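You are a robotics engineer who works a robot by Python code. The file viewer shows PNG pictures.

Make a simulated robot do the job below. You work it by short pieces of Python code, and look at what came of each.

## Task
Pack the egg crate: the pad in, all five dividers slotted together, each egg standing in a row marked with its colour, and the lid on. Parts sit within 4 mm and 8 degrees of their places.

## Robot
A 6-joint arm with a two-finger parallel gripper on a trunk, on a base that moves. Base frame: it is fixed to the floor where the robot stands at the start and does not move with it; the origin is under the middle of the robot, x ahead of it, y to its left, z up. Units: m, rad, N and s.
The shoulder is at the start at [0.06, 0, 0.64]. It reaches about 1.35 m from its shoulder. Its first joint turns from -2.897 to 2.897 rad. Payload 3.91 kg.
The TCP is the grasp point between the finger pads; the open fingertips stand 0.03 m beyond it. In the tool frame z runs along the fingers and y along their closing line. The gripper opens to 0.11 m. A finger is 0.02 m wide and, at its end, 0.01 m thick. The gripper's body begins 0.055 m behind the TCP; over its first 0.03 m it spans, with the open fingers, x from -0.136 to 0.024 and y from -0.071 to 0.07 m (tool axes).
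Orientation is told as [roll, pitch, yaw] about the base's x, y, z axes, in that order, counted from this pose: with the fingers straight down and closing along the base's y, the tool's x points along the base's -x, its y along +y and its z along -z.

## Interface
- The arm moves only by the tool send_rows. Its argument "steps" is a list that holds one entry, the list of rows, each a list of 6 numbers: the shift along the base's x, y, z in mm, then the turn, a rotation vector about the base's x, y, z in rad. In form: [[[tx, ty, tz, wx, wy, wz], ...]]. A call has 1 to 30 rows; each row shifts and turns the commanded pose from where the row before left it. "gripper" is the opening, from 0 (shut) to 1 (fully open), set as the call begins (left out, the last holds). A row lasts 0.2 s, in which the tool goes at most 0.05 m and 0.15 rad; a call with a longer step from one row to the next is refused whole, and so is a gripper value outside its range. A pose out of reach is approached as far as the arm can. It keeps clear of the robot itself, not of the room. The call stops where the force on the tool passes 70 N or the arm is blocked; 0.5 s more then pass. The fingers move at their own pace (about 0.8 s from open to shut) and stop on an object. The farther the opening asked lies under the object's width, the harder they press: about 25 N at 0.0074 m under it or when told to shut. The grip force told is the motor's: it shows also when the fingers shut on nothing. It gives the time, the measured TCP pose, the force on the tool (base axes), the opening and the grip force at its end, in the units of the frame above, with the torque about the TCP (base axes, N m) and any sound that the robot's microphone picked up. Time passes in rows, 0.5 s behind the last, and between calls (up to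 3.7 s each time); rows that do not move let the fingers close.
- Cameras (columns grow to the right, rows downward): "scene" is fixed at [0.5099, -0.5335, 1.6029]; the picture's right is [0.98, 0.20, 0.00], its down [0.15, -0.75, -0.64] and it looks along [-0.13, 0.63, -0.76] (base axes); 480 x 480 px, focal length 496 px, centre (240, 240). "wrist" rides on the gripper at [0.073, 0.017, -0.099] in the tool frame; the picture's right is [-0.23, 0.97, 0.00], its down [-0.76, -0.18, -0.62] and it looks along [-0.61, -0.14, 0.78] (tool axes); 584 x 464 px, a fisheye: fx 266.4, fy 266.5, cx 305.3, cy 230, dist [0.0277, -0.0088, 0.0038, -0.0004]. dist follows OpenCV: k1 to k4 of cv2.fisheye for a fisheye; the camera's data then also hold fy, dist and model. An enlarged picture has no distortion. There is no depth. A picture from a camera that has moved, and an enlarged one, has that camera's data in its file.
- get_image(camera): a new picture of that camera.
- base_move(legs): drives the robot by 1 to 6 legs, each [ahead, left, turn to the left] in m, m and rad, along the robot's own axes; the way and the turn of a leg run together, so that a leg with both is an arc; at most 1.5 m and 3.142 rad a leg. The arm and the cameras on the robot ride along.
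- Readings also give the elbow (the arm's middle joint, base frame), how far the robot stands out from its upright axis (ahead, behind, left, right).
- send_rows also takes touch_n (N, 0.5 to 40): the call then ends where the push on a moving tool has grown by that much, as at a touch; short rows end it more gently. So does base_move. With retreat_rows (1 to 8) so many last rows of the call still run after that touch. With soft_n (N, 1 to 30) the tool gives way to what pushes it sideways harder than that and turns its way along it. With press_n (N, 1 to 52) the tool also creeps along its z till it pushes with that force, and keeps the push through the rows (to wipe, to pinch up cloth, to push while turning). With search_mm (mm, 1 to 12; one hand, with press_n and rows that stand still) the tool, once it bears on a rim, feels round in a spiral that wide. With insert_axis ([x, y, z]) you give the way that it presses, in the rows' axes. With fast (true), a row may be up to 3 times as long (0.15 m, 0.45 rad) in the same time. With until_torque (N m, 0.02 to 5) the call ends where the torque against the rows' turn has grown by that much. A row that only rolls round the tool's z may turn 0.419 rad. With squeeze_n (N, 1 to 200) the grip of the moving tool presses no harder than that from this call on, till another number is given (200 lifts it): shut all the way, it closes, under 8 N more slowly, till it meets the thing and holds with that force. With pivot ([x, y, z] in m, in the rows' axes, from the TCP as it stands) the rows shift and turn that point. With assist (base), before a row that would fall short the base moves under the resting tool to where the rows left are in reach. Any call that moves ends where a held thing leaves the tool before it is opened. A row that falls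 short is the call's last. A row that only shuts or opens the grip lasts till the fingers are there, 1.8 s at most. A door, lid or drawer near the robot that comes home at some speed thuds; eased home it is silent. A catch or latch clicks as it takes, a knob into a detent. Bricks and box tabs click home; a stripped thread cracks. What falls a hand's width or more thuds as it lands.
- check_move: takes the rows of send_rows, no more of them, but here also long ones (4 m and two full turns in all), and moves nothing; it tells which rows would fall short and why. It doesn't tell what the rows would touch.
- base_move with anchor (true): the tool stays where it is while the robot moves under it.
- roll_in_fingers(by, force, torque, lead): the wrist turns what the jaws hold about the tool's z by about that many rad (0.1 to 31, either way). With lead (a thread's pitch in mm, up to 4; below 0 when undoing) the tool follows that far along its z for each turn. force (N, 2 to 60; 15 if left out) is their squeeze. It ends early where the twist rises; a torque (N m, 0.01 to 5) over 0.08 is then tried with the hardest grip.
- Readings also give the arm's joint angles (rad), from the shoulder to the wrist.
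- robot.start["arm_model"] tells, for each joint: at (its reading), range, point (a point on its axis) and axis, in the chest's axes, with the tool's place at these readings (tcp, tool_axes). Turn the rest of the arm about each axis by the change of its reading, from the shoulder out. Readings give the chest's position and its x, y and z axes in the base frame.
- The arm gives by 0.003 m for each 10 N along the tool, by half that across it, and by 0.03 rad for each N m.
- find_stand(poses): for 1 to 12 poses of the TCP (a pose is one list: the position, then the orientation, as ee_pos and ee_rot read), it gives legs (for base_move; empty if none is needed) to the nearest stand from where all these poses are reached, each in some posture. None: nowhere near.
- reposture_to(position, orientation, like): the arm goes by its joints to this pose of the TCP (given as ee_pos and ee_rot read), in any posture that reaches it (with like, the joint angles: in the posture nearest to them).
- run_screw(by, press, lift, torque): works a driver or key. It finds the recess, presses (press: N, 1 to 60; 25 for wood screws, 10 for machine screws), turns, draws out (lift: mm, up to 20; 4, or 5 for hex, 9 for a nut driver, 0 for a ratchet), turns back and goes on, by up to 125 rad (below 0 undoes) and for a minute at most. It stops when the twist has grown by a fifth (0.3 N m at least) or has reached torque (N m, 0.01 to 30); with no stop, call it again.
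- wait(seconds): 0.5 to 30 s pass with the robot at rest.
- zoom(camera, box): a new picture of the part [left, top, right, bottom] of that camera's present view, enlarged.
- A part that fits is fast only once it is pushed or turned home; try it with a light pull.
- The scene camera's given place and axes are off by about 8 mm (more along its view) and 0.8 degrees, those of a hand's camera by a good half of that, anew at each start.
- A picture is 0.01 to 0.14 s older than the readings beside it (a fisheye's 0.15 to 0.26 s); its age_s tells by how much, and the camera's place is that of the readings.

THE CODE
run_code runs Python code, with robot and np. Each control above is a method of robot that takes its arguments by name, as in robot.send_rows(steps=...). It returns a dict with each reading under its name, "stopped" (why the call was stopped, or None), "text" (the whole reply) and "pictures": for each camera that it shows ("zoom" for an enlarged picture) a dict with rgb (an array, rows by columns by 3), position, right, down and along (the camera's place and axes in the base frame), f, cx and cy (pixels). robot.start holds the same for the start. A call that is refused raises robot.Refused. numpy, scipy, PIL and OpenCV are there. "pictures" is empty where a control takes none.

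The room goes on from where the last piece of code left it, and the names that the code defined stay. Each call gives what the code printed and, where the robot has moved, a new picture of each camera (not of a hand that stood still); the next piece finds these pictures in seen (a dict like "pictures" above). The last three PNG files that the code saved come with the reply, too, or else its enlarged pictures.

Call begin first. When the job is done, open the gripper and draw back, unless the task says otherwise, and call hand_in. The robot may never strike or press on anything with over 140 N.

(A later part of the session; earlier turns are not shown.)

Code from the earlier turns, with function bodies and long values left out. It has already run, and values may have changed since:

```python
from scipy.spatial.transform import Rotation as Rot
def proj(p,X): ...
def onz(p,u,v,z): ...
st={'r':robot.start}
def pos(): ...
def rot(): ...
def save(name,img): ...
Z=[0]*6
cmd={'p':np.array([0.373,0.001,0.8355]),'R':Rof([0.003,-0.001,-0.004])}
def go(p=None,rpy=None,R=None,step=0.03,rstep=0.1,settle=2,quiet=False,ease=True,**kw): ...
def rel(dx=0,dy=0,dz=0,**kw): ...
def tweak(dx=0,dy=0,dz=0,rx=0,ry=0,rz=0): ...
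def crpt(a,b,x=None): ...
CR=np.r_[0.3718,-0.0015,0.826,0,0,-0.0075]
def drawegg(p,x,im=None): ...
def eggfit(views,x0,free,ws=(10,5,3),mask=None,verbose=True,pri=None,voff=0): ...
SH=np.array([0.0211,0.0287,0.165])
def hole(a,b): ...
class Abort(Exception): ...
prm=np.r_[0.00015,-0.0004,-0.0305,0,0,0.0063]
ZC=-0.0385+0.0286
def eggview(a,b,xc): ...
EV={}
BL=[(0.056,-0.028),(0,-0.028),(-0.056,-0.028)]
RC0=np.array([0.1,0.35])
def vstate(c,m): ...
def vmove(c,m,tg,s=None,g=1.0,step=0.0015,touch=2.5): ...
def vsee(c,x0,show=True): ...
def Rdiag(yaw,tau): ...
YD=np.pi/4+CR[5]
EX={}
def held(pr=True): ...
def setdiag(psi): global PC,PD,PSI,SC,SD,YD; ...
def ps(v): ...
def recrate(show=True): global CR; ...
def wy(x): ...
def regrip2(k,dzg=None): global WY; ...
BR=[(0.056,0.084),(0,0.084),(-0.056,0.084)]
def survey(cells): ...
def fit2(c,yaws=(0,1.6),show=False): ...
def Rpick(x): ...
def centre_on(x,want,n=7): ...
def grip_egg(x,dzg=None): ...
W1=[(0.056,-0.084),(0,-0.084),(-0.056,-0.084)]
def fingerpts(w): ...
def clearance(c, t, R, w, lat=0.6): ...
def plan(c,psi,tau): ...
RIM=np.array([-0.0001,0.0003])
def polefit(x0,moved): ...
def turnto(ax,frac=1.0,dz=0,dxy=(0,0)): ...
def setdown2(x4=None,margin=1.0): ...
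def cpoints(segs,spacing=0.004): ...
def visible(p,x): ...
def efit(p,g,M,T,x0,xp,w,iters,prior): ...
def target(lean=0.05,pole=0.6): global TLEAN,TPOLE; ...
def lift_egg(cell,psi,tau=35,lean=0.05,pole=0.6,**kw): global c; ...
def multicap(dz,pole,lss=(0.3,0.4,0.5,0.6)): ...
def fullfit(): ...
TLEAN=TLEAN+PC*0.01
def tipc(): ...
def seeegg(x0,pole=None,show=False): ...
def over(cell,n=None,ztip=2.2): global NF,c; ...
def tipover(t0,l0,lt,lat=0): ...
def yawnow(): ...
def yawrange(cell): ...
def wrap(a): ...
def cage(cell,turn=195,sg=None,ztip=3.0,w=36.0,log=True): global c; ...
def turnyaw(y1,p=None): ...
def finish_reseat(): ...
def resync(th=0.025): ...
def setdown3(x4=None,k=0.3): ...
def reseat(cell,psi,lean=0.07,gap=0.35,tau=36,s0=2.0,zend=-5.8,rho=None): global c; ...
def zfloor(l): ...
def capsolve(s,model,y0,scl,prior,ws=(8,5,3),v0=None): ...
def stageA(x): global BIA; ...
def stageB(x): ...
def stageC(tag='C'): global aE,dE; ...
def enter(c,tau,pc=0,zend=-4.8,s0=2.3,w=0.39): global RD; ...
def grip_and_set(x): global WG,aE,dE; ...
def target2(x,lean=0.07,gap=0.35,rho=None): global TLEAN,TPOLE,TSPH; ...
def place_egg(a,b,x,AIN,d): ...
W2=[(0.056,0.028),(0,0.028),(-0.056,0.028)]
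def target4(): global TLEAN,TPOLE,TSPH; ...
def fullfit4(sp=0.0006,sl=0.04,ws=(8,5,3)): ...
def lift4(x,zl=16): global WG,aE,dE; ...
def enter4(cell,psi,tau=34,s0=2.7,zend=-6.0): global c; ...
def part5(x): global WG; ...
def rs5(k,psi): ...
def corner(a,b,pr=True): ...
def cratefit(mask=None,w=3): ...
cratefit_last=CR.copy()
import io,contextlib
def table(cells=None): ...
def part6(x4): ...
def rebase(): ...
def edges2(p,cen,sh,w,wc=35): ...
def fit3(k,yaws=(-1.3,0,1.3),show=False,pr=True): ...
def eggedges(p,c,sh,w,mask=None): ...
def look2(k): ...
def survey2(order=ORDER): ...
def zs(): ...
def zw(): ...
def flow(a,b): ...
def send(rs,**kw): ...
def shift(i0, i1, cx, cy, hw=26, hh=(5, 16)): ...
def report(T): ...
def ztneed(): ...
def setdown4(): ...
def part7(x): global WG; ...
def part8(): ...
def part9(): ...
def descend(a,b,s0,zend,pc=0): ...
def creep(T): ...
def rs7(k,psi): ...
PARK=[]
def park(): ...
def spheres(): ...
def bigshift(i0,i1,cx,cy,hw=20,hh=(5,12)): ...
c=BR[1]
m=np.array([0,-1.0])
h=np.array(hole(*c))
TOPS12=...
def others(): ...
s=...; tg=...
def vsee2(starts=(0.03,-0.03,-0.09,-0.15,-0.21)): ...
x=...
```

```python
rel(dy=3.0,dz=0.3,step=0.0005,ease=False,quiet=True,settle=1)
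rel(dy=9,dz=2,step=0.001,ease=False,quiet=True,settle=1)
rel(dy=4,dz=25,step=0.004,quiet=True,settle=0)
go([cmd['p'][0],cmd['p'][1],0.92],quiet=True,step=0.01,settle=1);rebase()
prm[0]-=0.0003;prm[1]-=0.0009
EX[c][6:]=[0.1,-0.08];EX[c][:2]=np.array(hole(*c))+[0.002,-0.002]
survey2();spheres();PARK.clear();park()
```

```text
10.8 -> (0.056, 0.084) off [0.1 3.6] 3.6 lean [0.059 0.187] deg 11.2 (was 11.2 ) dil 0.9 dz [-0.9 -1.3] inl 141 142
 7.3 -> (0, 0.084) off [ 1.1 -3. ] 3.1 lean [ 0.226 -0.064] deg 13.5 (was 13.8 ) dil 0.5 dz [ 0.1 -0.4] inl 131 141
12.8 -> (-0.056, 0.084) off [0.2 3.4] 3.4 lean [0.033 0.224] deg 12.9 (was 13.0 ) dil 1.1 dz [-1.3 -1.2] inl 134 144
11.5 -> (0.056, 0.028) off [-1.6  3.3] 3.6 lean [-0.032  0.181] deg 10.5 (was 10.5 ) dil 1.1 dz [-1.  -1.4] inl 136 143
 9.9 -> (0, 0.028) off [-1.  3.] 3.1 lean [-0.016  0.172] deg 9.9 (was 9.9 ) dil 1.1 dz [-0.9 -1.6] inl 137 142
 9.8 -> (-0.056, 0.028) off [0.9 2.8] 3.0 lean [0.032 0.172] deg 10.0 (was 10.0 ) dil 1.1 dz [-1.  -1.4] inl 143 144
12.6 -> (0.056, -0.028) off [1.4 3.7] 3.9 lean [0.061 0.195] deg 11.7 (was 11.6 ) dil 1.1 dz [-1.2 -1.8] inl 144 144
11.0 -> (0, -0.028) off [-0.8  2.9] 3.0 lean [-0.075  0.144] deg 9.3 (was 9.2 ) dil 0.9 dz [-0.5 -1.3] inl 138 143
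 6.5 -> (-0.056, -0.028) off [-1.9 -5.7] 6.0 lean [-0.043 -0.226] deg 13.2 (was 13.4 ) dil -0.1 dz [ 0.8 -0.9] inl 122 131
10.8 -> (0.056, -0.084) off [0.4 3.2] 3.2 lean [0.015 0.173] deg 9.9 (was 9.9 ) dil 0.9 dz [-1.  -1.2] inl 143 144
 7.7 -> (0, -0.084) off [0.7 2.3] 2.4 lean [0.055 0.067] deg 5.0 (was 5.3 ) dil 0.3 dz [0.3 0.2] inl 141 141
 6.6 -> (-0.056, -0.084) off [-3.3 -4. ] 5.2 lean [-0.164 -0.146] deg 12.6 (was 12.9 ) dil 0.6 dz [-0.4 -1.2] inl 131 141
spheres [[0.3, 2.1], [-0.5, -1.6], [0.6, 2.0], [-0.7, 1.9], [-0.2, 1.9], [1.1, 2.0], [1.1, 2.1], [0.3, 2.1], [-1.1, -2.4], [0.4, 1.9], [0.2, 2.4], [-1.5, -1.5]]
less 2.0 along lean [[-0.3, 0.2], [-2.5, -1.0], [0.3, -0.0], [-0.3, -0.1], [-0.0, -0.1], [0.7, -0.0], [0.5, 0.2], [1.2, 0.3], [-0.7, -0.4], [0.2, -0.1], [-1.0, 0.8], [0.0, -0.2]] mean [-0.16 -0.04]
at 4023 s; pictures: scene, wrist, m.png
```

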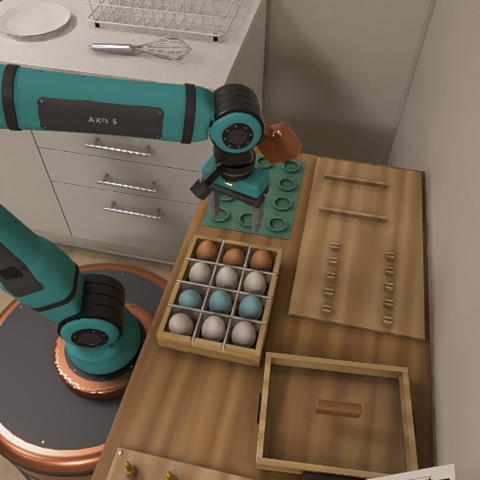

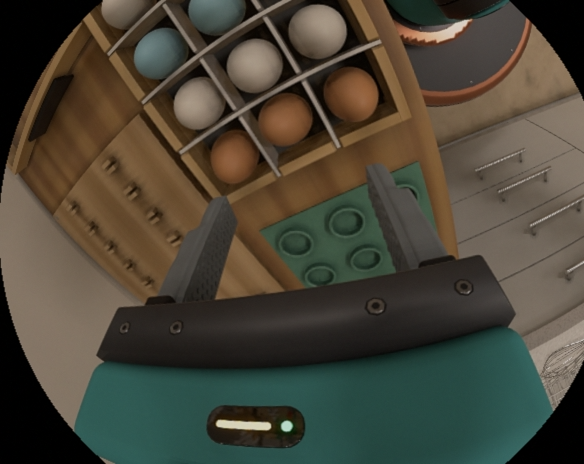

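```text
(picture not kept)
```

```python
def park():
    go([0.372,0.10,0.93],[0,0,1.3],step=0.02,rstep=0.13,settle=2,quiet=True)
    im=zs()['rgb']
    if PARK:
        cr=bigshift(PARK[-1],im,280,432,50,(14,20));s_=[round(float(-(bigshift(PARK[-1],im,*t)[1]-cr[1])),1) for t in TOPS12]
        print('   creep px',s_,'median',np.median(s_),'crate',np.round(cr,1))
    PARK.append(im)
TOPS12=[(391,39),(279,19),(170,4),(361,125),(249,106),(143,85),(343,221),(221,198),(112,181),(316,323),(193,299),(74,279)]
def rs7(k,psi,s0=3.2):
    print('==',k,psi)
    go([cmd['p'][0],cmd['p'][1],0.93],[0,0,0],step=0.012,rstep=0.13,settle=0,quiet=True)
    if psi==-135:
        setdiag(np.radians(psi))
        go([0.42,crpt(*k)[1],0.93],R=Rdiag(YD,np.radians(34)),step=0.02,rstep=0.11,settle=0,quiet=True,gripper=0.386);resync()
    enter4(k,np.radians(psi),s0=s0);part7(EX[c]);park()
YSPH=np.array([0.0,1.85]);YLEAN=0.047
rs7(BR[0],-45)
rs7(BL[0],-45)
```

```text
== (0.056, 0.084) -45
section [2.7 2.9] lean [0.17 0.09]
   corner p,s,z [-1.7  4.  31.7] crate [ 0.3706 -0.0043  0.8246  0.0006]
   A bias p,z [-0.34  0.66] (18, 30)
   in [[0.4, 3.0, 1.2], [0.2, 2.8, -2.6], [1.0, 3.9, -5.1], [0.6, 3.5, -6.2]] 0.0388
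   B sphere [0.78 1.79] was [1.57 1.01] lean [0.144 0.172] was [0.174 0.091] (19, 31)
   w 0.0386 0.0386 6.0 [0.24, 0.04, -0.38]
   full: shift p,s,z [-0.13  0.56  0.25] lean change p,s [0.023 0.008] inl 67 72
   full: shift p,s,z [0.02 0.04 0.04] lean change p,s [-0.002 -0.001] inl 64 69
   zt 8.7 gap 0.7 tries 13 off xy [0.02 0.2 ] z 9.1 lean [-0.    0.05]
(0.056, 0.084) off [ 1.6 -1.3] 2.0 lean [ 0.093 -0.068] deg 6.6 (was 6.9 ) dil 0.7 dz [-0.1 -0.7] inl 140 144
   sphere [ 1.4 -0.1] pole [-0.3  1.1]
   creep px [0.8, -0.0, -0.0, 0.0, 0.0, 0.0, 0.1, 0.0, 0.1, 0.1, 0.4, -0.1] median 0.0 crate [ 0. -0.]
== (0.056, -0.028) -45
section [4.1 2.5] lean [0.18 0.09]
   corner p,s,z [-1.   4.2 31.9] crate [ 0.3708 -0.0047  0.8257 -0.0039]
   A bias p,z [-0.26  0.43] (16, 32)
   in [[1.0, 2.7, 1.0], [0.6, 2.7, -2.4], [1.0, 3.0, -5.8]] 0.0391
   B sphere [0.97 1.36] was [2.16 0.41] lean [0.127 0.141] was [0.18  0.095] (21, 30)
   w 0.0384 0.0384 4.9 [-0.1, 0.16, -0.32]
   full: shift p,s,z [-0.81 -0.1   0.05] lean change p,s [ 0.082 -0.007] inl 64 72
   full: shift p,s,z [ 0.03  0.06 -0.01] lean change p,s [-0.003 -0.004] inl 60 70
   zt 8.6 gap 2.0 tries 4 off xy [-0.19  0.11] z 9.2 lean [0.003 0.043]
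(0.056, -0.028) off [1.6 3.2] 3.6 lean [0.053 0.143] deg 8.8 (was 8.8 ) dil 1.1 dz [-0.8 -1.4] inl 144 144
   sphere [1.4 2.2] pole [ 0.4 -0.4]
   creep px [0.1, 0.0, 0.0, 0.0, 0.0, 0.0, -0.6, 0.0, 0.0, 0.1, 0.0, -0.1] median 0.0 crate [0. 0.]
at 4126 s; pictures: scene, wrist, m.png
```

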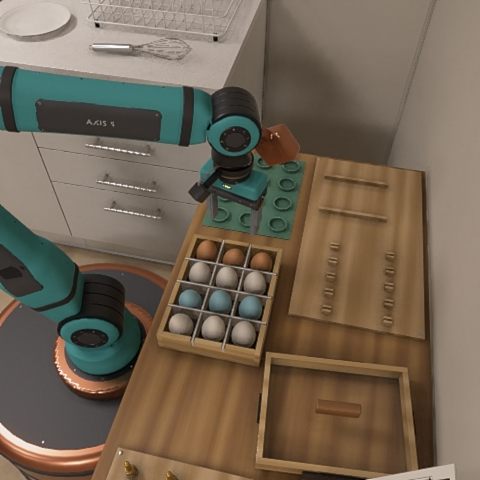

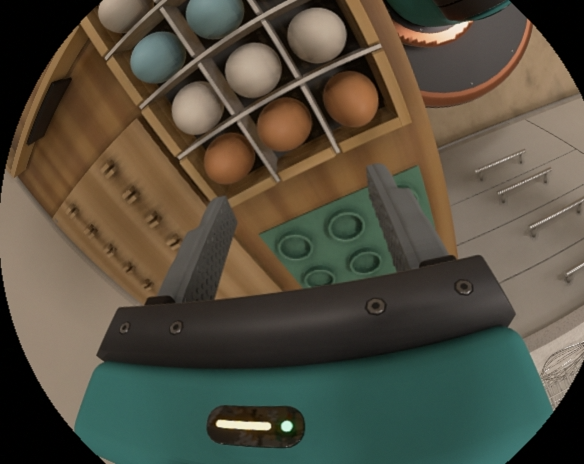

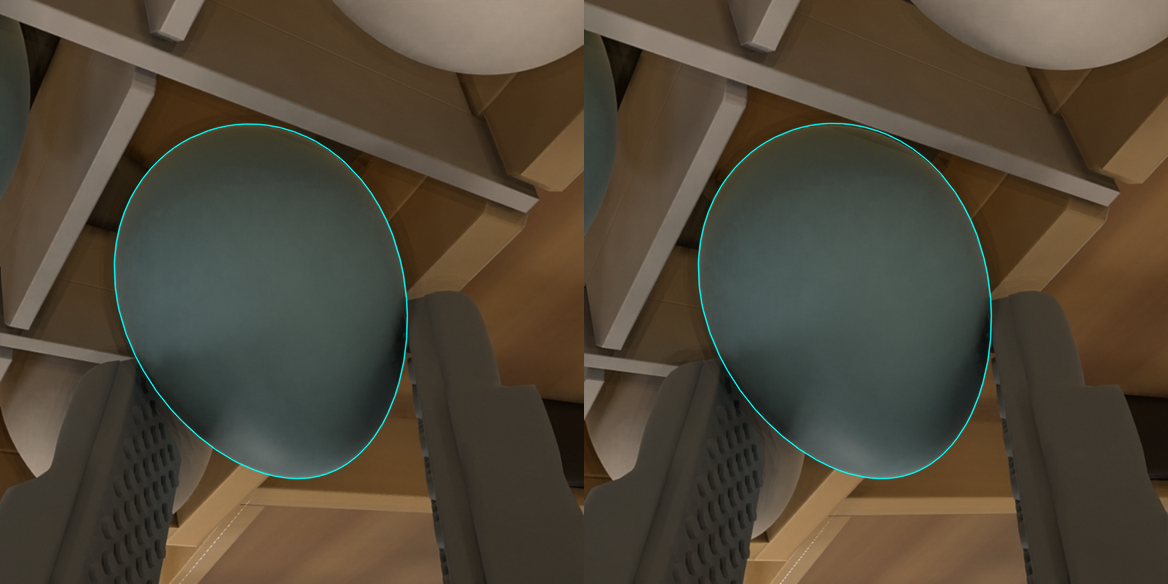

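```python
def part9():
    global TLEAN
    roll=cmd['R'][2,1];TLEAN=np.array([0.0,YLEAN])-0.13*roll*PC;print('   roll',round(roll,2),'aim',np.round(TLEAN,3))
    e,ax=held(False);zt,gap,w=ztneed()
    r=turnto(ax,1.0,dz=zt+2.5-e[2],dxy=np.clip((TSPH+10.5*TLEAN-e[:2])*0.7,-2.5,2.5))
    if r['stopped']: print('   touch in lowering');rel(dz=1.5,step=0.001,ease=False,settle=3,quiet=True)
    setdown4()
    with contextlib.redirect_stdout(io.StringIO()): finish_reseat()
    rebase();look2(c);x=EX[c];print('   sphere',np.round((x[:2]-hole(*c))*1000-10.5*x[6:],1),'pole',np.round((x[:2]-hole(*c))*1000-28.5*x[6:],1))
YLEAN=0.052
rs7(W2[0],-45)
rs7(W2[1],-45)
rs7(BL[1],-45)
```

```text
== (0.056, 0.028) -45
section [1.3 4.6] lean [0.11 0.15]
   corner p,s,z [-3.6  5.6 30.1] crate [ 0.3703 -0.0047  0.8255 -0.0027]
   A bias p,z [-0.3   0.36] (24, 29)
   in [[0.7, 3.6, 2.1], [0.6, 3.2, -1.7], [0.2, 3.8, -6.5, 'S', [0.6, -0.5, -0.2]]] 0.0421
   B sphere [0.94 1.5 ] was [0.7 1.5] lean [0.106 0.149] was [0.105 0.151] (26, 31)
   w 0.0393 0.0392 5.2 [0.26, 0.08, -0.58]
   full: shift p,s,z [0.07 0.32 0.06] lean change p,s [-0.013  0.012] inl 67 71
   full: shift p,s,z [0.04 0.11 0.08] lean change p,s [0.001 0.003] inl 65 71
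   roll 0.05 aim [-0.005  0.047]
   zt 5.3 gap 2.9 tries 5 off xy [-0.34 -0.12] z 6.0 lean [-0.01  0.05]
(0.056, 0.028) off [-1.   2.2] 2.4 lean [-0.007  0.091] deg 5.2 (was 5.3 ) dil 0.5 dz [ 0.2 -0.1] inl 137 144
   sphere [-0.3  1.8] pole [-0.2  0.1]
   creep px [0.1, 0.0, -0.0, -0.6, 0.2, -0.1, 0.0, 0.0, 0.1, 0.1, -0.0, -0.1] median 0.0 crate [ 0. -0.]
== (0, 0.028) -45
section [2.  3.5] lean [0.11 0.13]
   corner p,s,z [ 0.3  4.2 32.4] crate [ 0.3712 -0.0034  0.8274  0.0004]
   A bias p,z [-0.09  0.59] (18, 26)
   in [[0.2, 3.5, 1.7], [0.4, 2.5, -3.1], [0.4, 2.5, -5.0], [0.2, 2.9, -6.3]] 0.0392
   B sphere [0.8  1.76] was [1.04 1.23] lean [0.111 0.172] was [0.11  0.133] (22, 29)
   w 0.0385 0.0387 6.1 [0.27, -0.33, -0.44]
   full: shift p,s,z [-0.04  0.58  0.28] lean change p,s [ 0.016 -0.005] inl 66 71
   full: shift p,s,z [-0.   -0.01  0.05] lean change p,s [0.006 0.005] inl 61 67
   roll 0.09 aim [-0.008  0.044]
   zt 7.9 gap 1.1 tries 15 off xy [0.04 0.22] z 8.6 lean [-0.006  0.039]
(0, 0.028) off [-0.2  1.7] 1.7 lean [-0.003  0.068] deg 3.9 (was 4.0 ) dil 0.5 dz [ 0.4 -0.3] inl 138 142
   sphere [0.4 1.7] pole [0.5 0.5]
   creep px [0.0, 0.0, 0.0, -0.4, -1.9, -0.2, 0.0, 0.0, 0.1, 0.1, 0.0, -0.1] median 0.0 crate [0. 0.]
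== (0, -0.028) -45
section [1.7 3.4] lean [0.05 0.15]
   corner p,s,z [-3.4  4.1 32. ] crate [ 0.37   -0.0038  0.826  -0.0013]
   A bias p,z [-0.1   0.49] (27, 32)
   in [[0.3, 3.7, 0.4], [-0.2, 2.8, -2.9], [0.0, 2.9, -5.4], [-0.2, 4.0, -5.9]] 0.0399
   B sphere [0.71 1.73] was [1.54 0.98] lean [0.021 0.22 ] was [0.049 0.154] (17, 30)
   w 0.039 0.039 5.1 [-0.5, 0.04, -0.49]
   full: shift p,s,z [-0.24  0.4   0.19] lean change p,s [0.038 0.011] inl 70 72
   full: shift p,s,z [0.05 0.06 0.03] lean change p,s [-0.001 -0.005] inl 63 71
   roll 0.03 aim [-0.002  0.05 ]
   zt 5.4 gap 2.3 tries 5 off xy [ 0.02 -0.02] z 5.5 lean [-0.005  0.049]
(0, -0.028) off [-2.2  2.8] 3.6 lean [-0.085  0.109] deg 7.9 (was 7.8 ) dil 0.4 dz [ 0.4 -0.4] inl 134 141
   sphere [-1.   2.4] pole [0.5 0.4]
   creep px [0.0, 0.0, 0.0, 0.0, 0.0, 0.0, 0.1, 0.1, 0.1, 0.1, 0.0, -0.1] median 0.0 crate [0. 0.]
at 4285 s; pictures: scene, wrist, m.png
```

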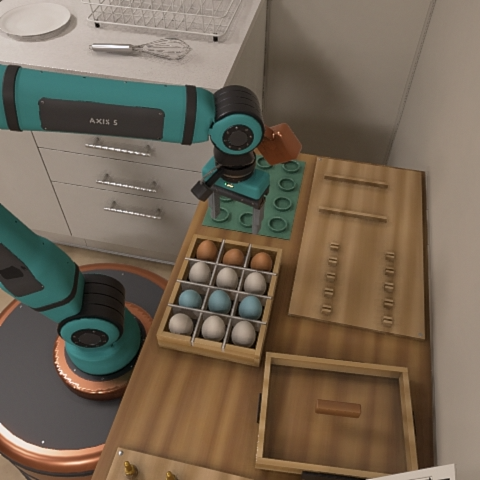

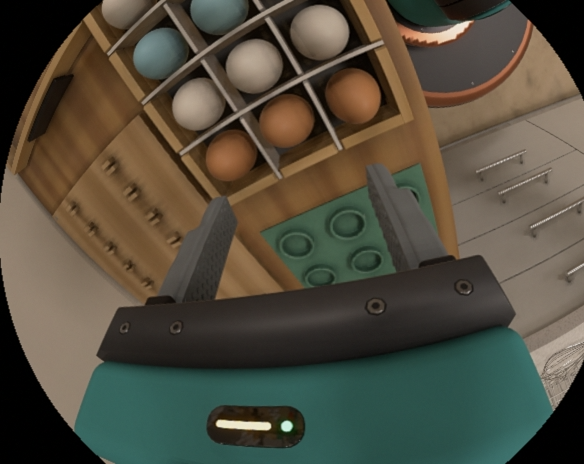

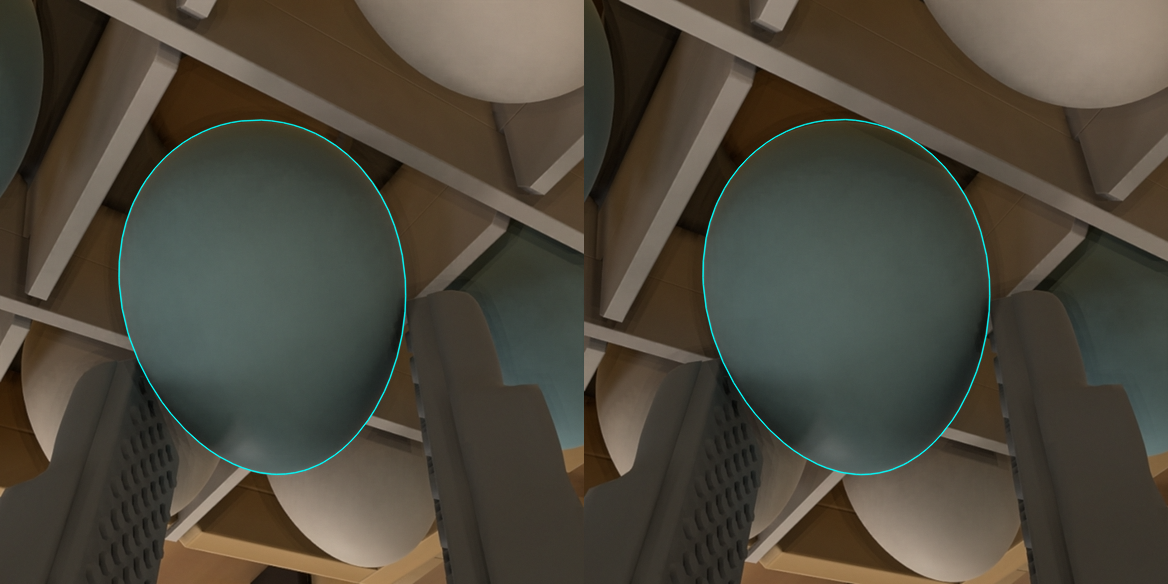

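```python
YSPH=np.array([0.2,1.95])
rs7(BR[2],-135)
rs7(W2[2],-135)
rs7(W1[0],-135)
```

```text
== (-0.056, 0.084) -135
section [-2.1  3.4] lean [-0.13  0.18]
!! ["out of reach, approached as far as the arm can: row 5 (row 5: the arm would meet the robot's body; short by 0.008 m and 0.0 rad)"]
Traceback (most recent call last):
  File "code260", line 2, in <module>
    rs7(BR[2],-135)
    ~~~^^^^^^^^^^^^
  File "code258", line 15, in rs7
    enter4(k,np.radians(psi),s0=s0);part7(EX[c]);park()
    ~~~~~~^^^^^^^^^^^^^^^^^^^^^^^^^
  File "code199", line 29, in enter4
    q=enter(c,np.radians(tau),pc=sec[0]*0.8,s0=s0,zend=zend,w=0.386)
  File "code185", line 55, in enter
    if r['stopped'] or np.linalg.norm(pos()-cmd['p'])>0.008 or resync(): raise Abort('not there')
                                                                         ^^^^^^^^^^^^^^^^^^^^^^^^
Abort: not there
at 4297 s; pictures: scene, wrist
```

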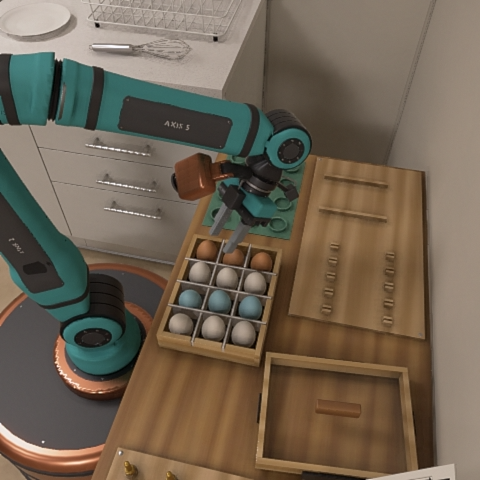

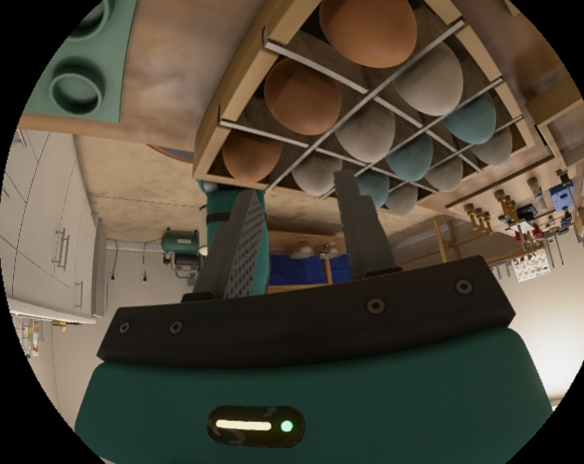

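```python
print(st['r']['ee_pos'],st['r']['contact_force'])
cmd['p']=pos();cmd['R']=rot()
go([0.43,0.06,0.93],step=0.012,settle=0,quiet=True)
go([0.42,0.04,0.93],[0,0,-1.0],step=0.015,rstep=0.11,settle=2);resync()
go([0.40,0.04,0.93],[0,0,0],step=0.015,rstep=0.11,settle=3);resync();rebase()
YSPH=np.array([0.1,1.9])
rs7(BR[2],-45)
YSPH=np.array([0.2,1.95])
rs7(W1[0],-135)
```

```text
[0.3589, 0.085, 0.8913] [-0.2, 0.2, -0.1]
t 4303.3 cmd [0.42 0.04 0.93] err [0.2 1.2 0.1] rot [-0.001, -0.001, -1.002] F [0.28, -0.19, 0.13] T [0.0, -0.02, 0.0] w 0.042 ff 0.1  
t 4306.4 cmd [0.4  0.04 0.93] err [0.5 0.8 0.1] rot [-0.002, 0.004, -0.005] F [-0.32, -0.56, 0.01] T [0.02, 0.01, 0.0] w 0.042 ff 0.0  
== (-0.056, 0.084) -45
section [3.4 2.1] lean [0.18 0.13]
   corner p,s,z [ 0.5  4.8 32.1] crate [ 0.3721 -0.0047  0.8265 -0.0028]
   A bias p,z [-0.2  1.1] (16, 31)
   in [[0.9, 3.2, 1.1], [0.2, 3.7, -1.5], [0.1, 2.7, -6.3, 'S', [-0.6, 0.2, -0.7]]] 0.042
   B sphere [0.66 1.7 ] was [1.67 0.7 ] lean [0.14  0.185] was [0.181 0.135] (18, 31)
   w 0.0382 0.0382 5.3 [-0.45, -0.13, -0.85]
   full: shift p,s,z [-0.14  0.28  0.18] lean change p,s [0.036 0.012] inl 59 72
   full: shift p,s,z [ 0.03 -0.04 -0.05] lean change p,s [ 0.    -0.009] inl 61 72
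   roll 0.13 aim [-0.012  0.04 ]
   zt 9.2 gap 2.8 tries 7 off xy [-0.29  0.06] z 10.3 lean [-0.015  0.04 ]
(-0.056, 0.084) off [ 1.1 -2.1] 2.4 lean [ 0.076 -0.082] deg 6.4 (was 6.6 ) dil 1.0 dz [-0.7 -0.2] inl 139 143
   sphere [ 1.  -0.3] pole [-0.3  1.2]
   creep px [0.0, 0.0, -7.0, 0.0, 0.0, 0.0, 0.1, -0.0, -0.0, 0.1, 0.0, -0.1] median 0.0 crate [0. 0.]
== (0.056, -0.084) -135
section [-3.4  3.2] lean [-0.11  0.13]
   corner p,s,z [-1.2  0.4 30.5] crate [ 0.369  -0.0038  0.8249 -0.004 ]
   A bias p,z [0.23 0.58] (27, 28)
   in [[-1.4, 2.7, 0.9], [-1.2, 2.5, -2.5], [0.4, 4.0, -6.1, 'S', [0.0, 0.4, 0.8]]] 0.0393
   B sphere [0.98 1.64] was [-0.77  1.45] lean [-0.031  0.186] was [-0.112  0.133] (17, 31)
   w 0.0374 0.0374 6.8 [-0.2, -0.24, -0.85]
   full: shift p,s,z [ 0.69 -0.39  0.13] lean change p,s [-0.075  0.045] inl 66 72
   full: shift p,s,z [-0.03 -0.05 -0.03] lean change p,s [-0.001 -0.003] inl 65 71
   roll -0.07 aim [0.007 0.045]
   zt 4.8 gap 4.9 tries 11 off xy [-0.24 -0.11] z 5.3 lean [0.003 0.05 ]
(0.056, -0.084) off [-3.1 -3.2] 4.5 lean [-0.113 -0.144] deg 10.5 (was 10.7 ) dil 1.0 dz [-0.9 -1. ] inl 133 137
   sphere [-1.8 -1.2] pole [0.2 1.4]
   creep px [0.2, 0.1, 0.1, 0.1, 0.1, 0.1, 0.1, 0.1, 0.1, -1.8, -0.0, 0.0] median 0.1 crate [0.  0.1]
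at 4417 s; pictures: scene, wrist, m.png
```

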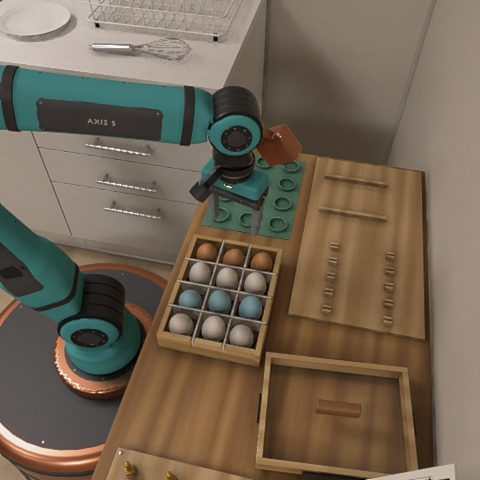

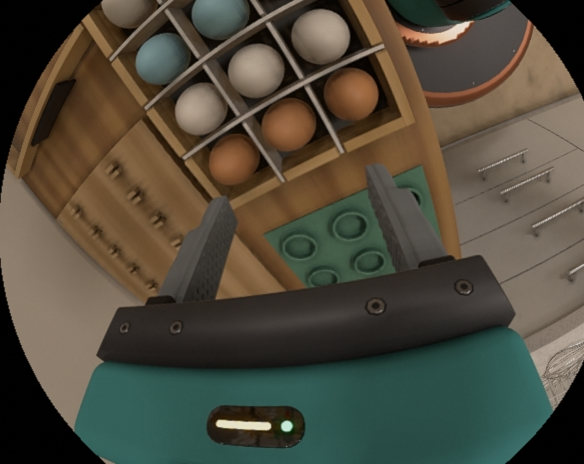

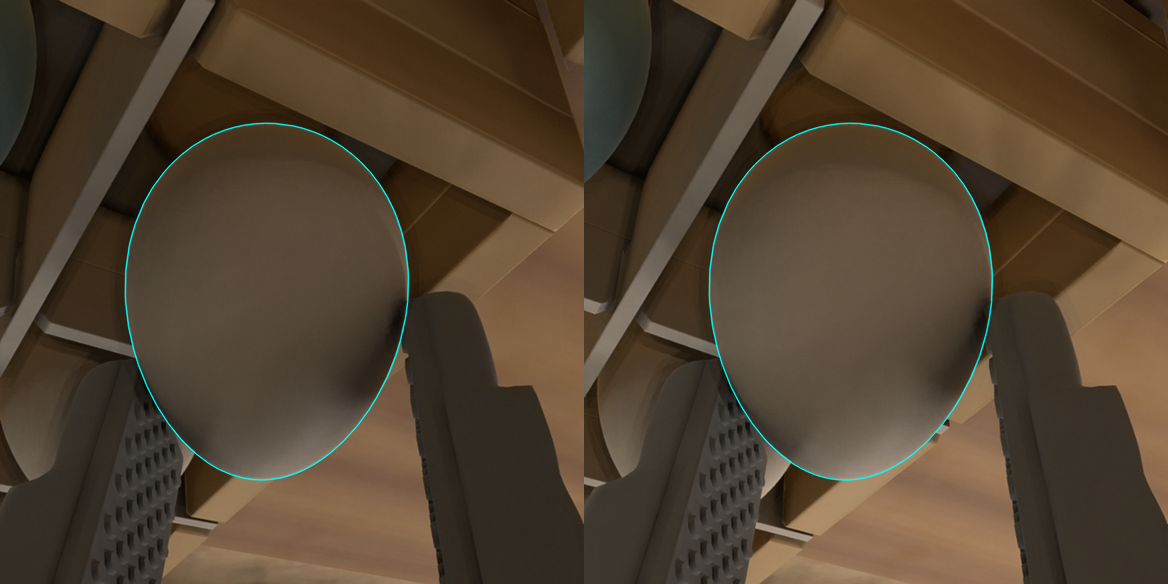

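```python
def part9():
    global TLEAN
    roll=cmd['R'][2,1];TLEAN=np.array([0.0,YLEAN])-0.08*roll*PC+(0.013 if SC[1]>0 else 0.0)*SC;print('   roll',round(roll,2),'aim',np.round(TLEAN,3))
    e,ax=held(False);zt,gap,w=ztneed()
    r=turnto(ax,1.0,dz=zt+2.5-e[2],dxy=np.clip((TSPH+10.5*TLEAN-e[:2])*0.7,-2.5,2.5))
    if r['stopped']: print('   touch in lowering');rel(dz=1.5,step=0.001,ease=False,settle=3,quiet=True)
    setdown4()
    with contextlib.redirect_stdout(io.StringIO()): finish_reseat()
    rebase();look2(c);x=EX[c];print('   sphere',np.round((x[:2]-hole(*c))*1000-10.5*x[6:],1),'pole',np.round((x[:2]-hole(*c))*1000-28.5*x[6:],1))
YLEAN=0.048;YSPH=np.array([0.0,1.8])
rs7(BR[1],135)
rs7(W1[0],45)
YSPH=np.array([0.2,2.05])
rs7(BL[2],45)
```

```text
== (0, 0.084) 135
section [1.2 4.3] lean [-0.11  0.21]
   corner p,s,z [ 5.7  5.2 31.5] crate [ 0.3706 -0.0029  0.8268 -0.0026]
   A bias p,z [-0.17 -0.23] (22, 31)
   in [[0.1, 3.1, 1.3], [0.3, 3.0, -1.7], [-0.5, 3.0, -3.9, 'S', [0.2, 0.5, 0.7]], [0.1, 3.0, -4.5, 'S', [0.4, -0.7, 0.2]], [0.5, 3.1, -5.4, 'S', [0.0, 0.4, -0.2]]] 0.0394
   B sphere [0.97 0.66] was [1.63 1.01] lean [-0.152  0.172] was [-0.115  0.205] (8, 30)
   w 0.0378 0.0378 6.9 [0.06, -0.03, -0.25]
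   full: shift p,s,z [-0.02  1.37  0.73] lean change p,s [0.03 0.1 ] inl 69 72
   full: shift p,s,z [0.1  0.19 0.2 ] lean change p,s [0.004 0.012] inl 62 69
   roll -0.08 aim [-0.005  0.043]
   zt 7.5 gap 0.4 tries 11 off xy [-0.12  0.14] z 7.7 lean [-0.002  0.047]
(0, 0.084) off [-0.8  2.4] 2.5 lean [-0.009  0.075] deg 4.3 (was 4.4 ) dil 0.5 dz [ 0.3 -0.3] inl 137 143
   sphere [0.  2.3] pole [0.2 1. ]
   creep px [0.1, -0.8, -3.4, -0.4, 0.3, 0.3, -0.1, 0.4, 0.3, 0.3, 0.1, 0.2] median 0.15000000000000002 crate [0.  0.3]
== (0.056, -0.084) 45
section [0.6 5.4] lean [-0.02  0.18]
   corner p,s,z [-0.5  6.2 28.7] crate [ 0.3707 -0.0032  0.8263 -0.0023]
   A bias p,z [-2.44  0.03] (25, 30)
   in [[0.1, 2.7, 0.9], [0.8, 2.6, -2.5], [0.4, 3.6, -7.1, 'S', [0.0, -0.1, -0.2]]] 0.0394
   B sphere [1.04 1.99] was [0.12 2.28] lean [0.015 0.19 ] was [-0.022  0.182] (16, 29)
   w 0.0384 0.0384 5.8 [-0.21, 0.17, -0.39]
   full: shift p,s,z [0.83 0.71 0.45] lean change p,s [-0.084  0.028] inl 69 71
   full: shift p,s,z [0.07 0.18 0.17] lean change p,s [0.001 0.008] inl 68 70
   roll -0.1 aim [-0.005  0.053]
Traceback (most recent call last):
  File "code236", line 47, in part7
    part8()
    ~~~~~^^
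  File "code236", line 60, in part8
    setheld_x(held.x+0.6*(x4-held.x));part9()
                                      ~~~~~^^
  File "code262", line 7, in part9
    setdown4()
    ~~~~~~~~^^
  File "code236", line 35, in setdown4
    if np.hypot(*u)>0.7: raise Abort('not settled')
                         ^^^^^^^^^^^^^^^^^^^^^^^^^^
Abort: not settled
at 4531 s; pictures: scene, wrist, m.png
```

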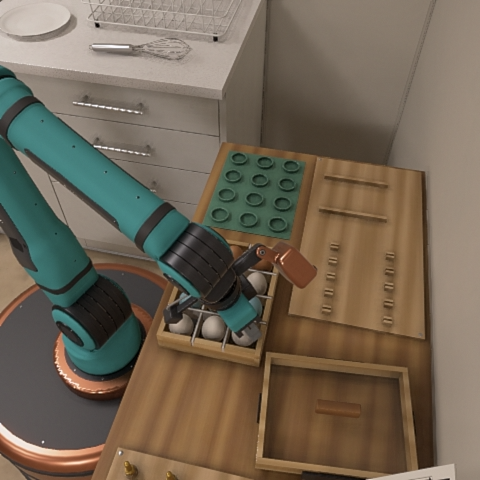

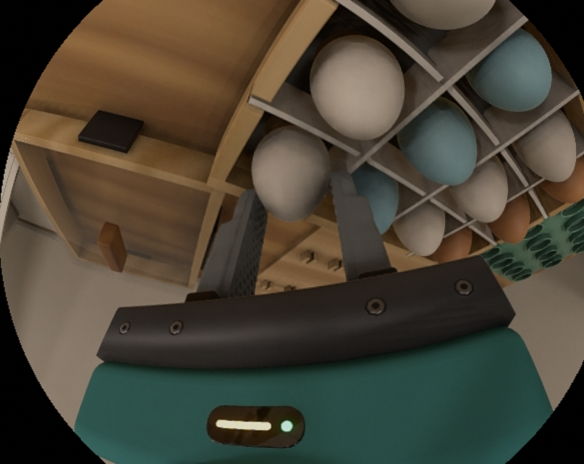

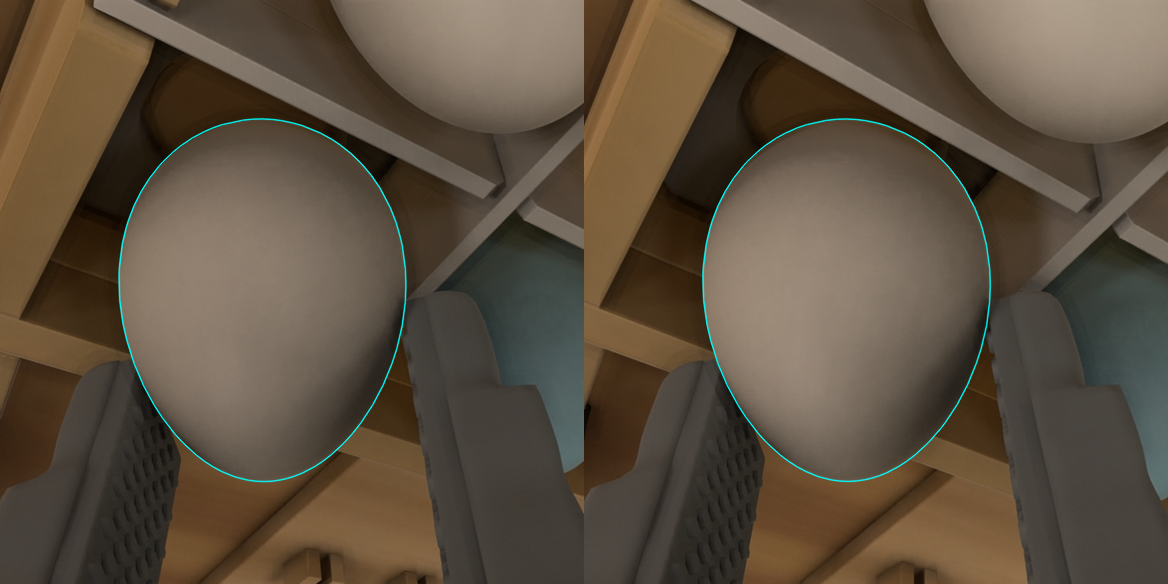

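```python
for i in range(3):
    e,ax=held();print(cratefit.all);send([Z]*2)
def setdown4(verbose=False):
    zt,gap,w=ztneed();good=0
    for i in range(30):
        e,ax=held(False);u=e[:2]-10.5*ax[:2]-TSPH;f=st['r'].get('mean force') or [0,0,0]
        if verbose: print('     ',np.round(u,2),round(e[2],1),cratefit.q)
        touch=np.hypot(f[0],f[1])>0.9 or f[2]>0.35
        if touch: print('   touch',np.round(f,1));zt+=0.6
        ok=np.hypot(*u)<(0.42 if i<12 else 0.55) and abs(u[1])<(0.22 if i<10 else 0.33) and e[2]<zt+(1.2 if i<8 else 2.2) and not touch
        if ok and good: break
        good=ok
        if ok: send([Z]*2);continue
        g=0.5 if i<6 else 0.35
        tweak(dx=-np.clip(u[0]*g,-1.5,1.5),dy=-np.clip(u[1]*g,-1.5,1.5),dz=1.0 if touch else (np.clip((zt+0.3-e[2])*0.5,-2.0,0.6) if (i<6 or not zt-0.3<e[2]<zt+2) else 0))
    else: raise Abort('not settled')
    print('   zt',round(zt,1),'gap',round(gap,1),'tries',i,'off xy',np.round(u,2),'z',round(e[2],1),'lean',np.round(ax[:2],3))
    send([Z]*2,gripper=w/110)
    setdown3.last=(ps(e[:2]-28.5*ax[:2]-RIM*1000),ps(ax[:2]),e[2])
def fin():
    with contextlib.redirect_stdout(io.StringIO()): finish_reseat()
    rebase();look2(c);x=EX[c];print('   sphere',np.round((x[:2]-hole(*c))*1000-10.5*x[6:],1),'pole',np.round((x[:2]-hole(*c))*1000-28.5*x[6:],1));park()
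setdown4(True);fin()
```

```text
held: centre xy [0.6 1.5] z 11.8 lean [-0.004  0.052] pole [ 0.7 -0. ] corner [ 0.5 -3.1  4.2]
[([-0.1, -0.0, -0.7], 358), ([-0.1, -0.0, -0.8], 359), ([-0.1, 0.0, -0.8], 357), ([-0.1, -0.0, -0.7], 358)]
   held: centre xy [0.6 1.5] z 11.8 lean [-0.003  0.053] pole [ 0.7 -0. ] corner [ 0.5 -3.1  4.2]
[([-0.1, -0.0, -0.7], 351), ([-0.1, -0.0, -0.8], 357), ([-0.1, -0.0, -0.8], 355), ([-0.1, -0.0, -0.7], 351)]
   held: centre xy [0.6 1.5] z 11.8 lean [-0.003  0.053] pole [ 0.7 -0. ] corner [ 0.5 -3.1  4.2]
[([-0.1, -0.0, -0.7], 355), ([-0.1, -0.0, -0.7], 354), ([-0.1, -0.0, -0.7], 357), ([-0.1, -0.0, -0.7], 358)]
      [ 0.67 -0.87] 11.8 (359, 391)
      [0.1  0.64] 11.5 (363, 405)
      [ 1.05 -0.19] 11.4 (358, 393)
      [0.69 0.62] 11.3 (356, 396)
      [-0.48  0.34] 12.1 (368, 406)
      [-0.61  0.19] 11.1 (358, 399)
      [ 0.33 -0.8 ] 12.0 (362, 398)
      [0.02 0.08] 11.8 (370, 407)
      [0.02 0.09] 11.8 (371, 407)
   zt 11.3 gap 2.5 tries 8 off xy [0.02 0.09] z 11.8 lean [-0.002  0.052]
(0.056, -0.084) off [-2.2 -3.9] 4.5 lean [-0.091 -0.136] deg 9.4 (was 9.5 ) dil 0.9 dz [-0.4 -0.5] inl 130 142
   sphere [-1.2 -2. ] pole [0.5 0.5]
   creep px [-0.1, -0.3, -0.2, -0.1, -0.4, -0.1, -0.1, -0.1, -0.1, -0.1, -0.2, -0.2] median -0.1 crate [ 0.  -0.2]
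at 4558 s; pictures: scene, wrist, 6230_zoom.png, 6233_zoom.png, 6235_zoom.png
```

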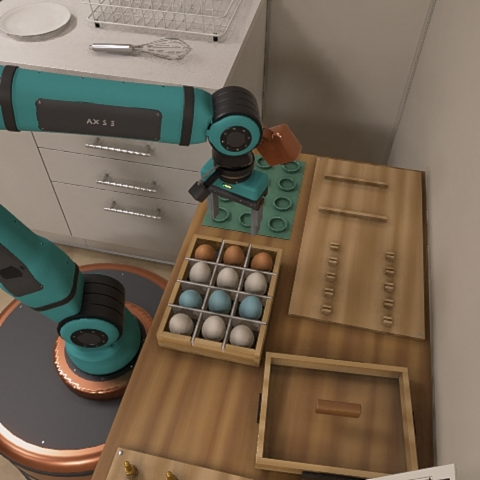

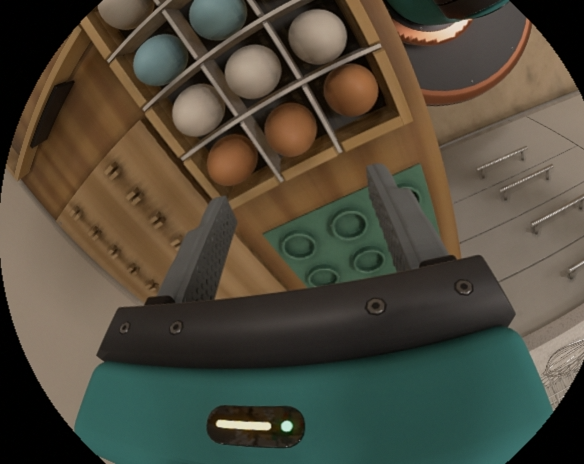

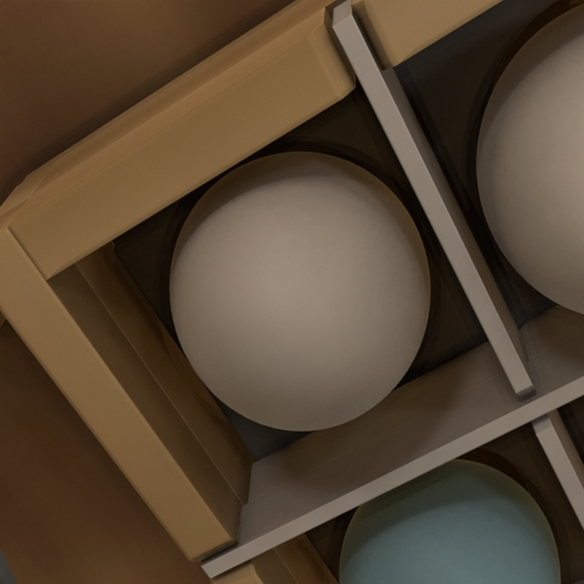

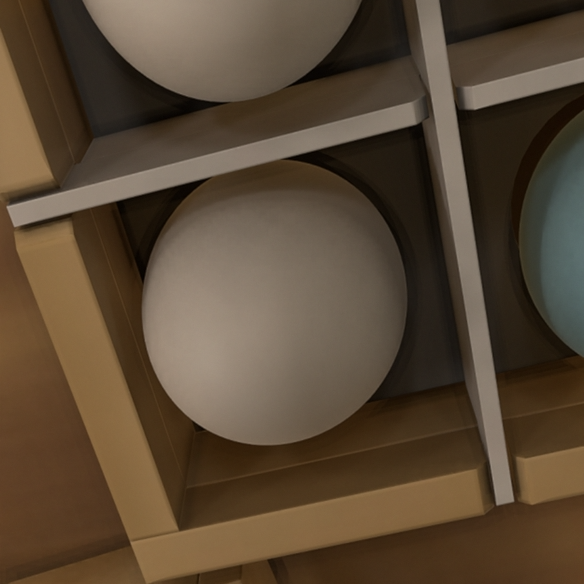

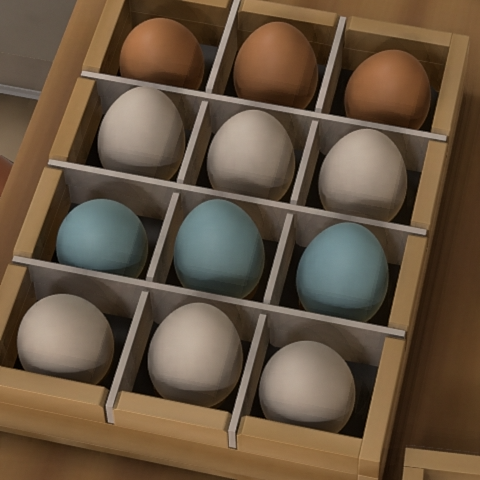

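```python
def vfit(x0):
    xc=cratefit_last.copy();p_=eggview(*c,xc);cam=np.array(p_['position']);cc=np.array(c)
    def mk(uv):
        P=np.array([onz(p_,u,0.0005) for u in uv])[:,:2]-cc
        return ~((np.abs(P).max(1)>0.0255)&(P@(cam[:2]-cc)>0))
    x_,n_,ni=eggfit([(p_,2)],x0,[0,1,2,6,7],ws=(14,8,5,3),verbose=False,mask=mk,pri=[.004,.004,0.0004,.001,.002,.1,.08,.08])
    vfit.im=drawegg(p_,x_);vfit.q=(int(ni),int(n_));return x_
def vrep(x,s):
    h=np.array(hole(*c));sp=(x[:2]-h)*1000-10.5*x[6:]-RC0;mm=np.array([MV,[-MV[1],MV[0]]])
    print('   V',np.round(s,1),'sphere',np.round(mm@sp,1),'lean',np.round(mm@x[6:],3),'pole',np.round(mm@(sp-18*x[6:]),1),vfit.q,np.round(st['r'].get('mean force') or [0,0,0],1))
def vgo(tg,s,g=0.8,step=0.0015):
    e=(np.array(tg)-s)*g;n=np.array([-MV[1],MV[0]]);w=Rot.from_euler('z',CR[5]).apply(np.r_[e[0]*MV+e[1]*n,e[2]])
    r=rel(*w,step=step,touch_n=2.0,ease=False,quiet=True,settle=3)
    if r['stopped']: print('   touch',r['contact_force'])
    return vstate(c,MV)
def vflip1(k):
    global c,MV,VX,VS
    c=k;x=EX[c];MV=-x[6:]/np.linalg.norm(x[6:]);m=MV;n=np.array([-m[1],m[0]]);h=np.array(hole(*c));L=np.linalg.norm(x[6:])
    pole=(x[:2]-h)*1000-28.5*x[6:]-RC0;pm,pn=pole@m,pole@n;up_=pm-21.2;ct=up_-L/0.0247
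    yaw=np.arctan2(-m[1],-m[0]);print('m',np.round(m,2),'yaw',round(yaw,2),'pole',round(pm,1),round(pn,1),'contact',round(ct,1),'upright',round(up_,1))
    if abs(yaw)>2.8: raise Abort('yaw')
    s0=np.array([ct-4.5,pn,2.6]);tg=crpt(*(h+(RC0+s0[0]*m+s0[1]*n)/1000))
    go([cmd['p'][0],cmd['p'][1],0.92],[0,0,0],step=0.012,rstep=0.13,settle=0,quiet=True)
    go([tg[0],tg[1],0.91],[0,0,yaw+CR[5]],gripper=0.185,step=0.02,rstep=0.12,settle=3,quiet=True)
    if resync(): raise Abort('pose')
    rebase();go([tg[0],tg[1],0.887],step=0.008,settle=3,quiet=True)
    s=vstate(c,m);s=vgo([s0[0],s0[1],22],s,0.85,0.004);s=vgo([s0[0],s0[1],7],s,0.9,0.003);s=vgo([s0[0]+1.5,s0[1],2.8],s)
    x=vfit(x);vrep(x,s)
    for i in range(8):
        lm,ln=x[6:]@m,x[6:]@n
        if lm>-0.085: break
        al=min(s[0]+3.0,max(s[0],ct)+(-0.06-lm)/0.0247)
        zz=2.6+max(0,al-ct)*0.22;lat=pn if al<ct+1.5 else s[1]-np.clip(ln*35,-1,1)
        s=vgo([al,lat,zz],s,0.85,0.0012)
        xp=x.copy();dl=max(0,s[0]-max(ct,up_+lm/0.0247))*0.0247;xp[6:]+=m*dl;xp[:2]+=m*dl*0.0285
        x=vfit(xp);vrep(x,s)
    VX,VS=x,s;save('m',vfit.im)
vflip1(W1[0])
```

```text
m [0.55 0.83] yaw -2.16 pole 0.3 -0.2 contact -27.5 upright -20.9
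Traceback (most recent call last):
  File "code264", line 6, in vfit
    x_,n_,ni=eggfit([(p_,2)],x0,[0,1,2,6,7],ws=(14,8,5,3),verbose=False,mask=mk,pri=[.004,.004,0.0004,.001,.002,.1,.08,.08])
             ~~~~~~^^^^^^^^^^^^^^^^^^^^^^^^^^^^^^^^^^^^^^^^^^^^^^^^^^^^^^^^^^^^^^^^^^^^^^^^^^^^^^^^^^^^^^^^^^^^^^^^^^^^^^^^^
  File "code81", line 23, in eggfit
    E=[eggedges(p,x[:3]+off[i],x[3:],w*m,mask) for i,(p,m) in enumerate(views)];xi=x.copy()
       ~~~~~~~~^^^^^^^^^^^^^^^^^^^^^^^^^^^^^^^
  File "code228", line 11, in eggedges
    if mask is not None: ok&=mask(uv)
                             ~~~~^^^^
  File "code264", line 4, in mk
    P=np.array([onz(p_,u,0.0005) for u in uv])[:,:2]-cc
                ~~~^^^^^^^^^^^^^
TypeError: onz() missing 1 required positional argument: 'z'
at 4573 s; pictures: scene, wrist, 6247_zoom.png
```

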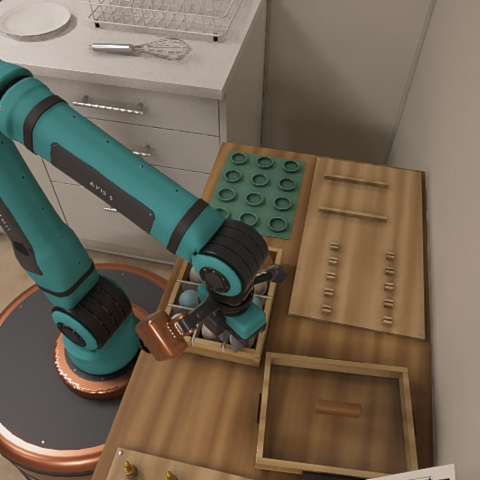

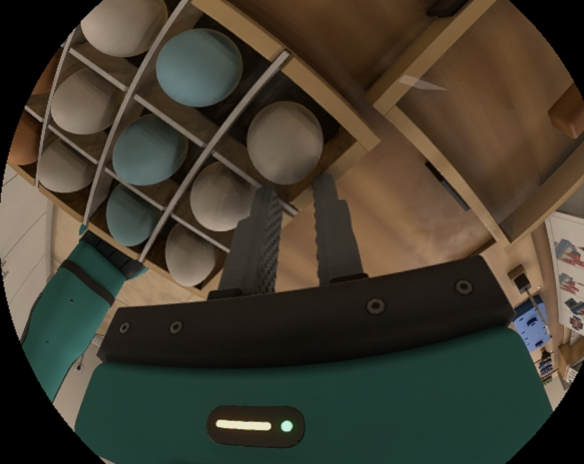

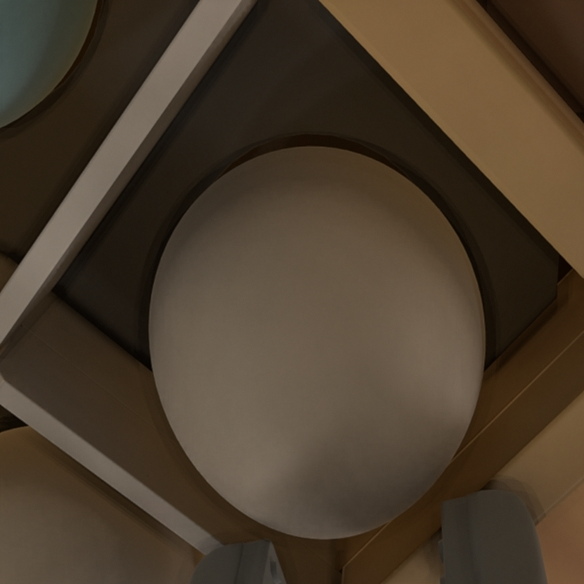

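```python
def vfit(x0):
    xc=cratefit_last.copy();p_=eggview(*c,xc);cam=np.array(p_['position']);cc=np.array(c)
    def mk(uv):
        P=np.array([onz(p_,u[0],u[1],0.0005) for u in uv])[:,:2]-cc
        return ~((np.abs(P).max(1)>0.0255)&(P@(cam[:2]-cc)>0))
    x_,n_,ni=eggfit([(p_,2)],x0,[0,1,2,6,7],ws=(14,8,5,3),verbose=False,mask=mk,pri=[.004,.004,0.0004,.001,.002,.1,.08,.08])
    vfit.im=drawegg(p_,x_);vfit.q=(int(ni),int(n_));return x_
def vgeom():
    x=EX[c];m=MV;n=np.array([-m[1],m[0]]);h=np.array(hole(*c));L=np.linalg.norm(x[6:])
    pole=(x[:2]-h)*1000-28.5*x[6:]-RC0;pm,pn=pole@m,pole@n;up_=pm-21.2;return pm,pn,up_,up_-L/0.0247
def vflip0(k):
    global c,MV
    c=k;x=EX[c];MV=-x[6:]/np.linalg.norm(x[6:]);m=MV;n=np.array([-m[1],m[0]]);h=np.array(hole(*c));pm,pn,up_,ct=vgeom()
    yaw=np.arctan2(-m[1],-m[0]);print('m',np.round(m,2),'yaw',round(yaw,2),'pole',round(pm,1),round(pn,1),'contact',round(ct,1),'upright',round(up_,1))
    if abs(yaw)>2.8: raise Abort('yaw')
    s0=np.array([ct-4.5,pn,2.6]);tg=crpt(*(h+(RC0+s0[0]*m+s0[1]*n)/1000))
    go([cmd['p'][0],cmd['p'][1],0.92],[0,0,0],step=0.012,rstep=0.13,settle=0,quiet=True)
    go([tg[0],tg[1],0.91],[0,0,yaw+CR[5]],gripper=0.185,step=0.02,rstep=0.12,settle=3,quiet=True)
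    if resync(): raise Abort('pose')
    rebase();go([tg[0],tg[1],0.887],step=0.008,settle=3,quiet=True)
    s=vstate(c,m);s=vgo([s0[0],s0[1],22],s,0.85,0.004);s=vgo([s0[0],s0[1],7],s,0.9,0.003);s=vgo([s0[0]+1.5,s0[1],2.8],s)
def vflip1():
    global VX,VS
    m=MV;n=np.array([-m[1],m[0]]);pm,pn,up_,ct=vgeom();s=vstate(c,m);x=vfit(EX[c]);vrep(x,s)
    for i in range(8):
        lm,ln=x[6:]@m,x[6:]@n
        if lm>-0.085: break
        al=min(s[0]+3.0,max(s[0],ct)+(-0.06-lm)/0.0247)
        zz=2.6+max(0,al-ct)*0.22;lat=pn if al<ct+1.5 else s[1]-np.clip(ln*35,-1,1)
        s=vgo([al,lat,zz],s,0.85,0.0012)
        xp=x.copy();dl=max(0,s[0]-max(ct,up_+lm/0.0247))*0.0247;xp[6:]+=m*dl;xp[:2]+=m*dl*0.0285
        x=vfit(xp);vrep(x,s)
    VX,VS=x,s;save('m',vfit.im)
vflip1()
```

```text
V [-30.2  -1.4   4.2] sphere [-2.4 -0.4] lean [-0.177 -0.034] pole [0.7 0.3] (72, 72) [-0.4  0.1  0.4]
   V [-27.8   0.    3.4] sphere [-2.   0.2] lean [-0.155 -0.009] pole [0.8 0.3] (71, 72) [-0.1 -0.1 -0.1]
   V [-24.8   1.4   2.9] sphere [-0.2  0.5] lean [-0.058  0.018] pole [0.8 0.2] (72, 72) [0.2 0.2 0.1]
at 4576 s; pictures: scene, wrist, m.png
```

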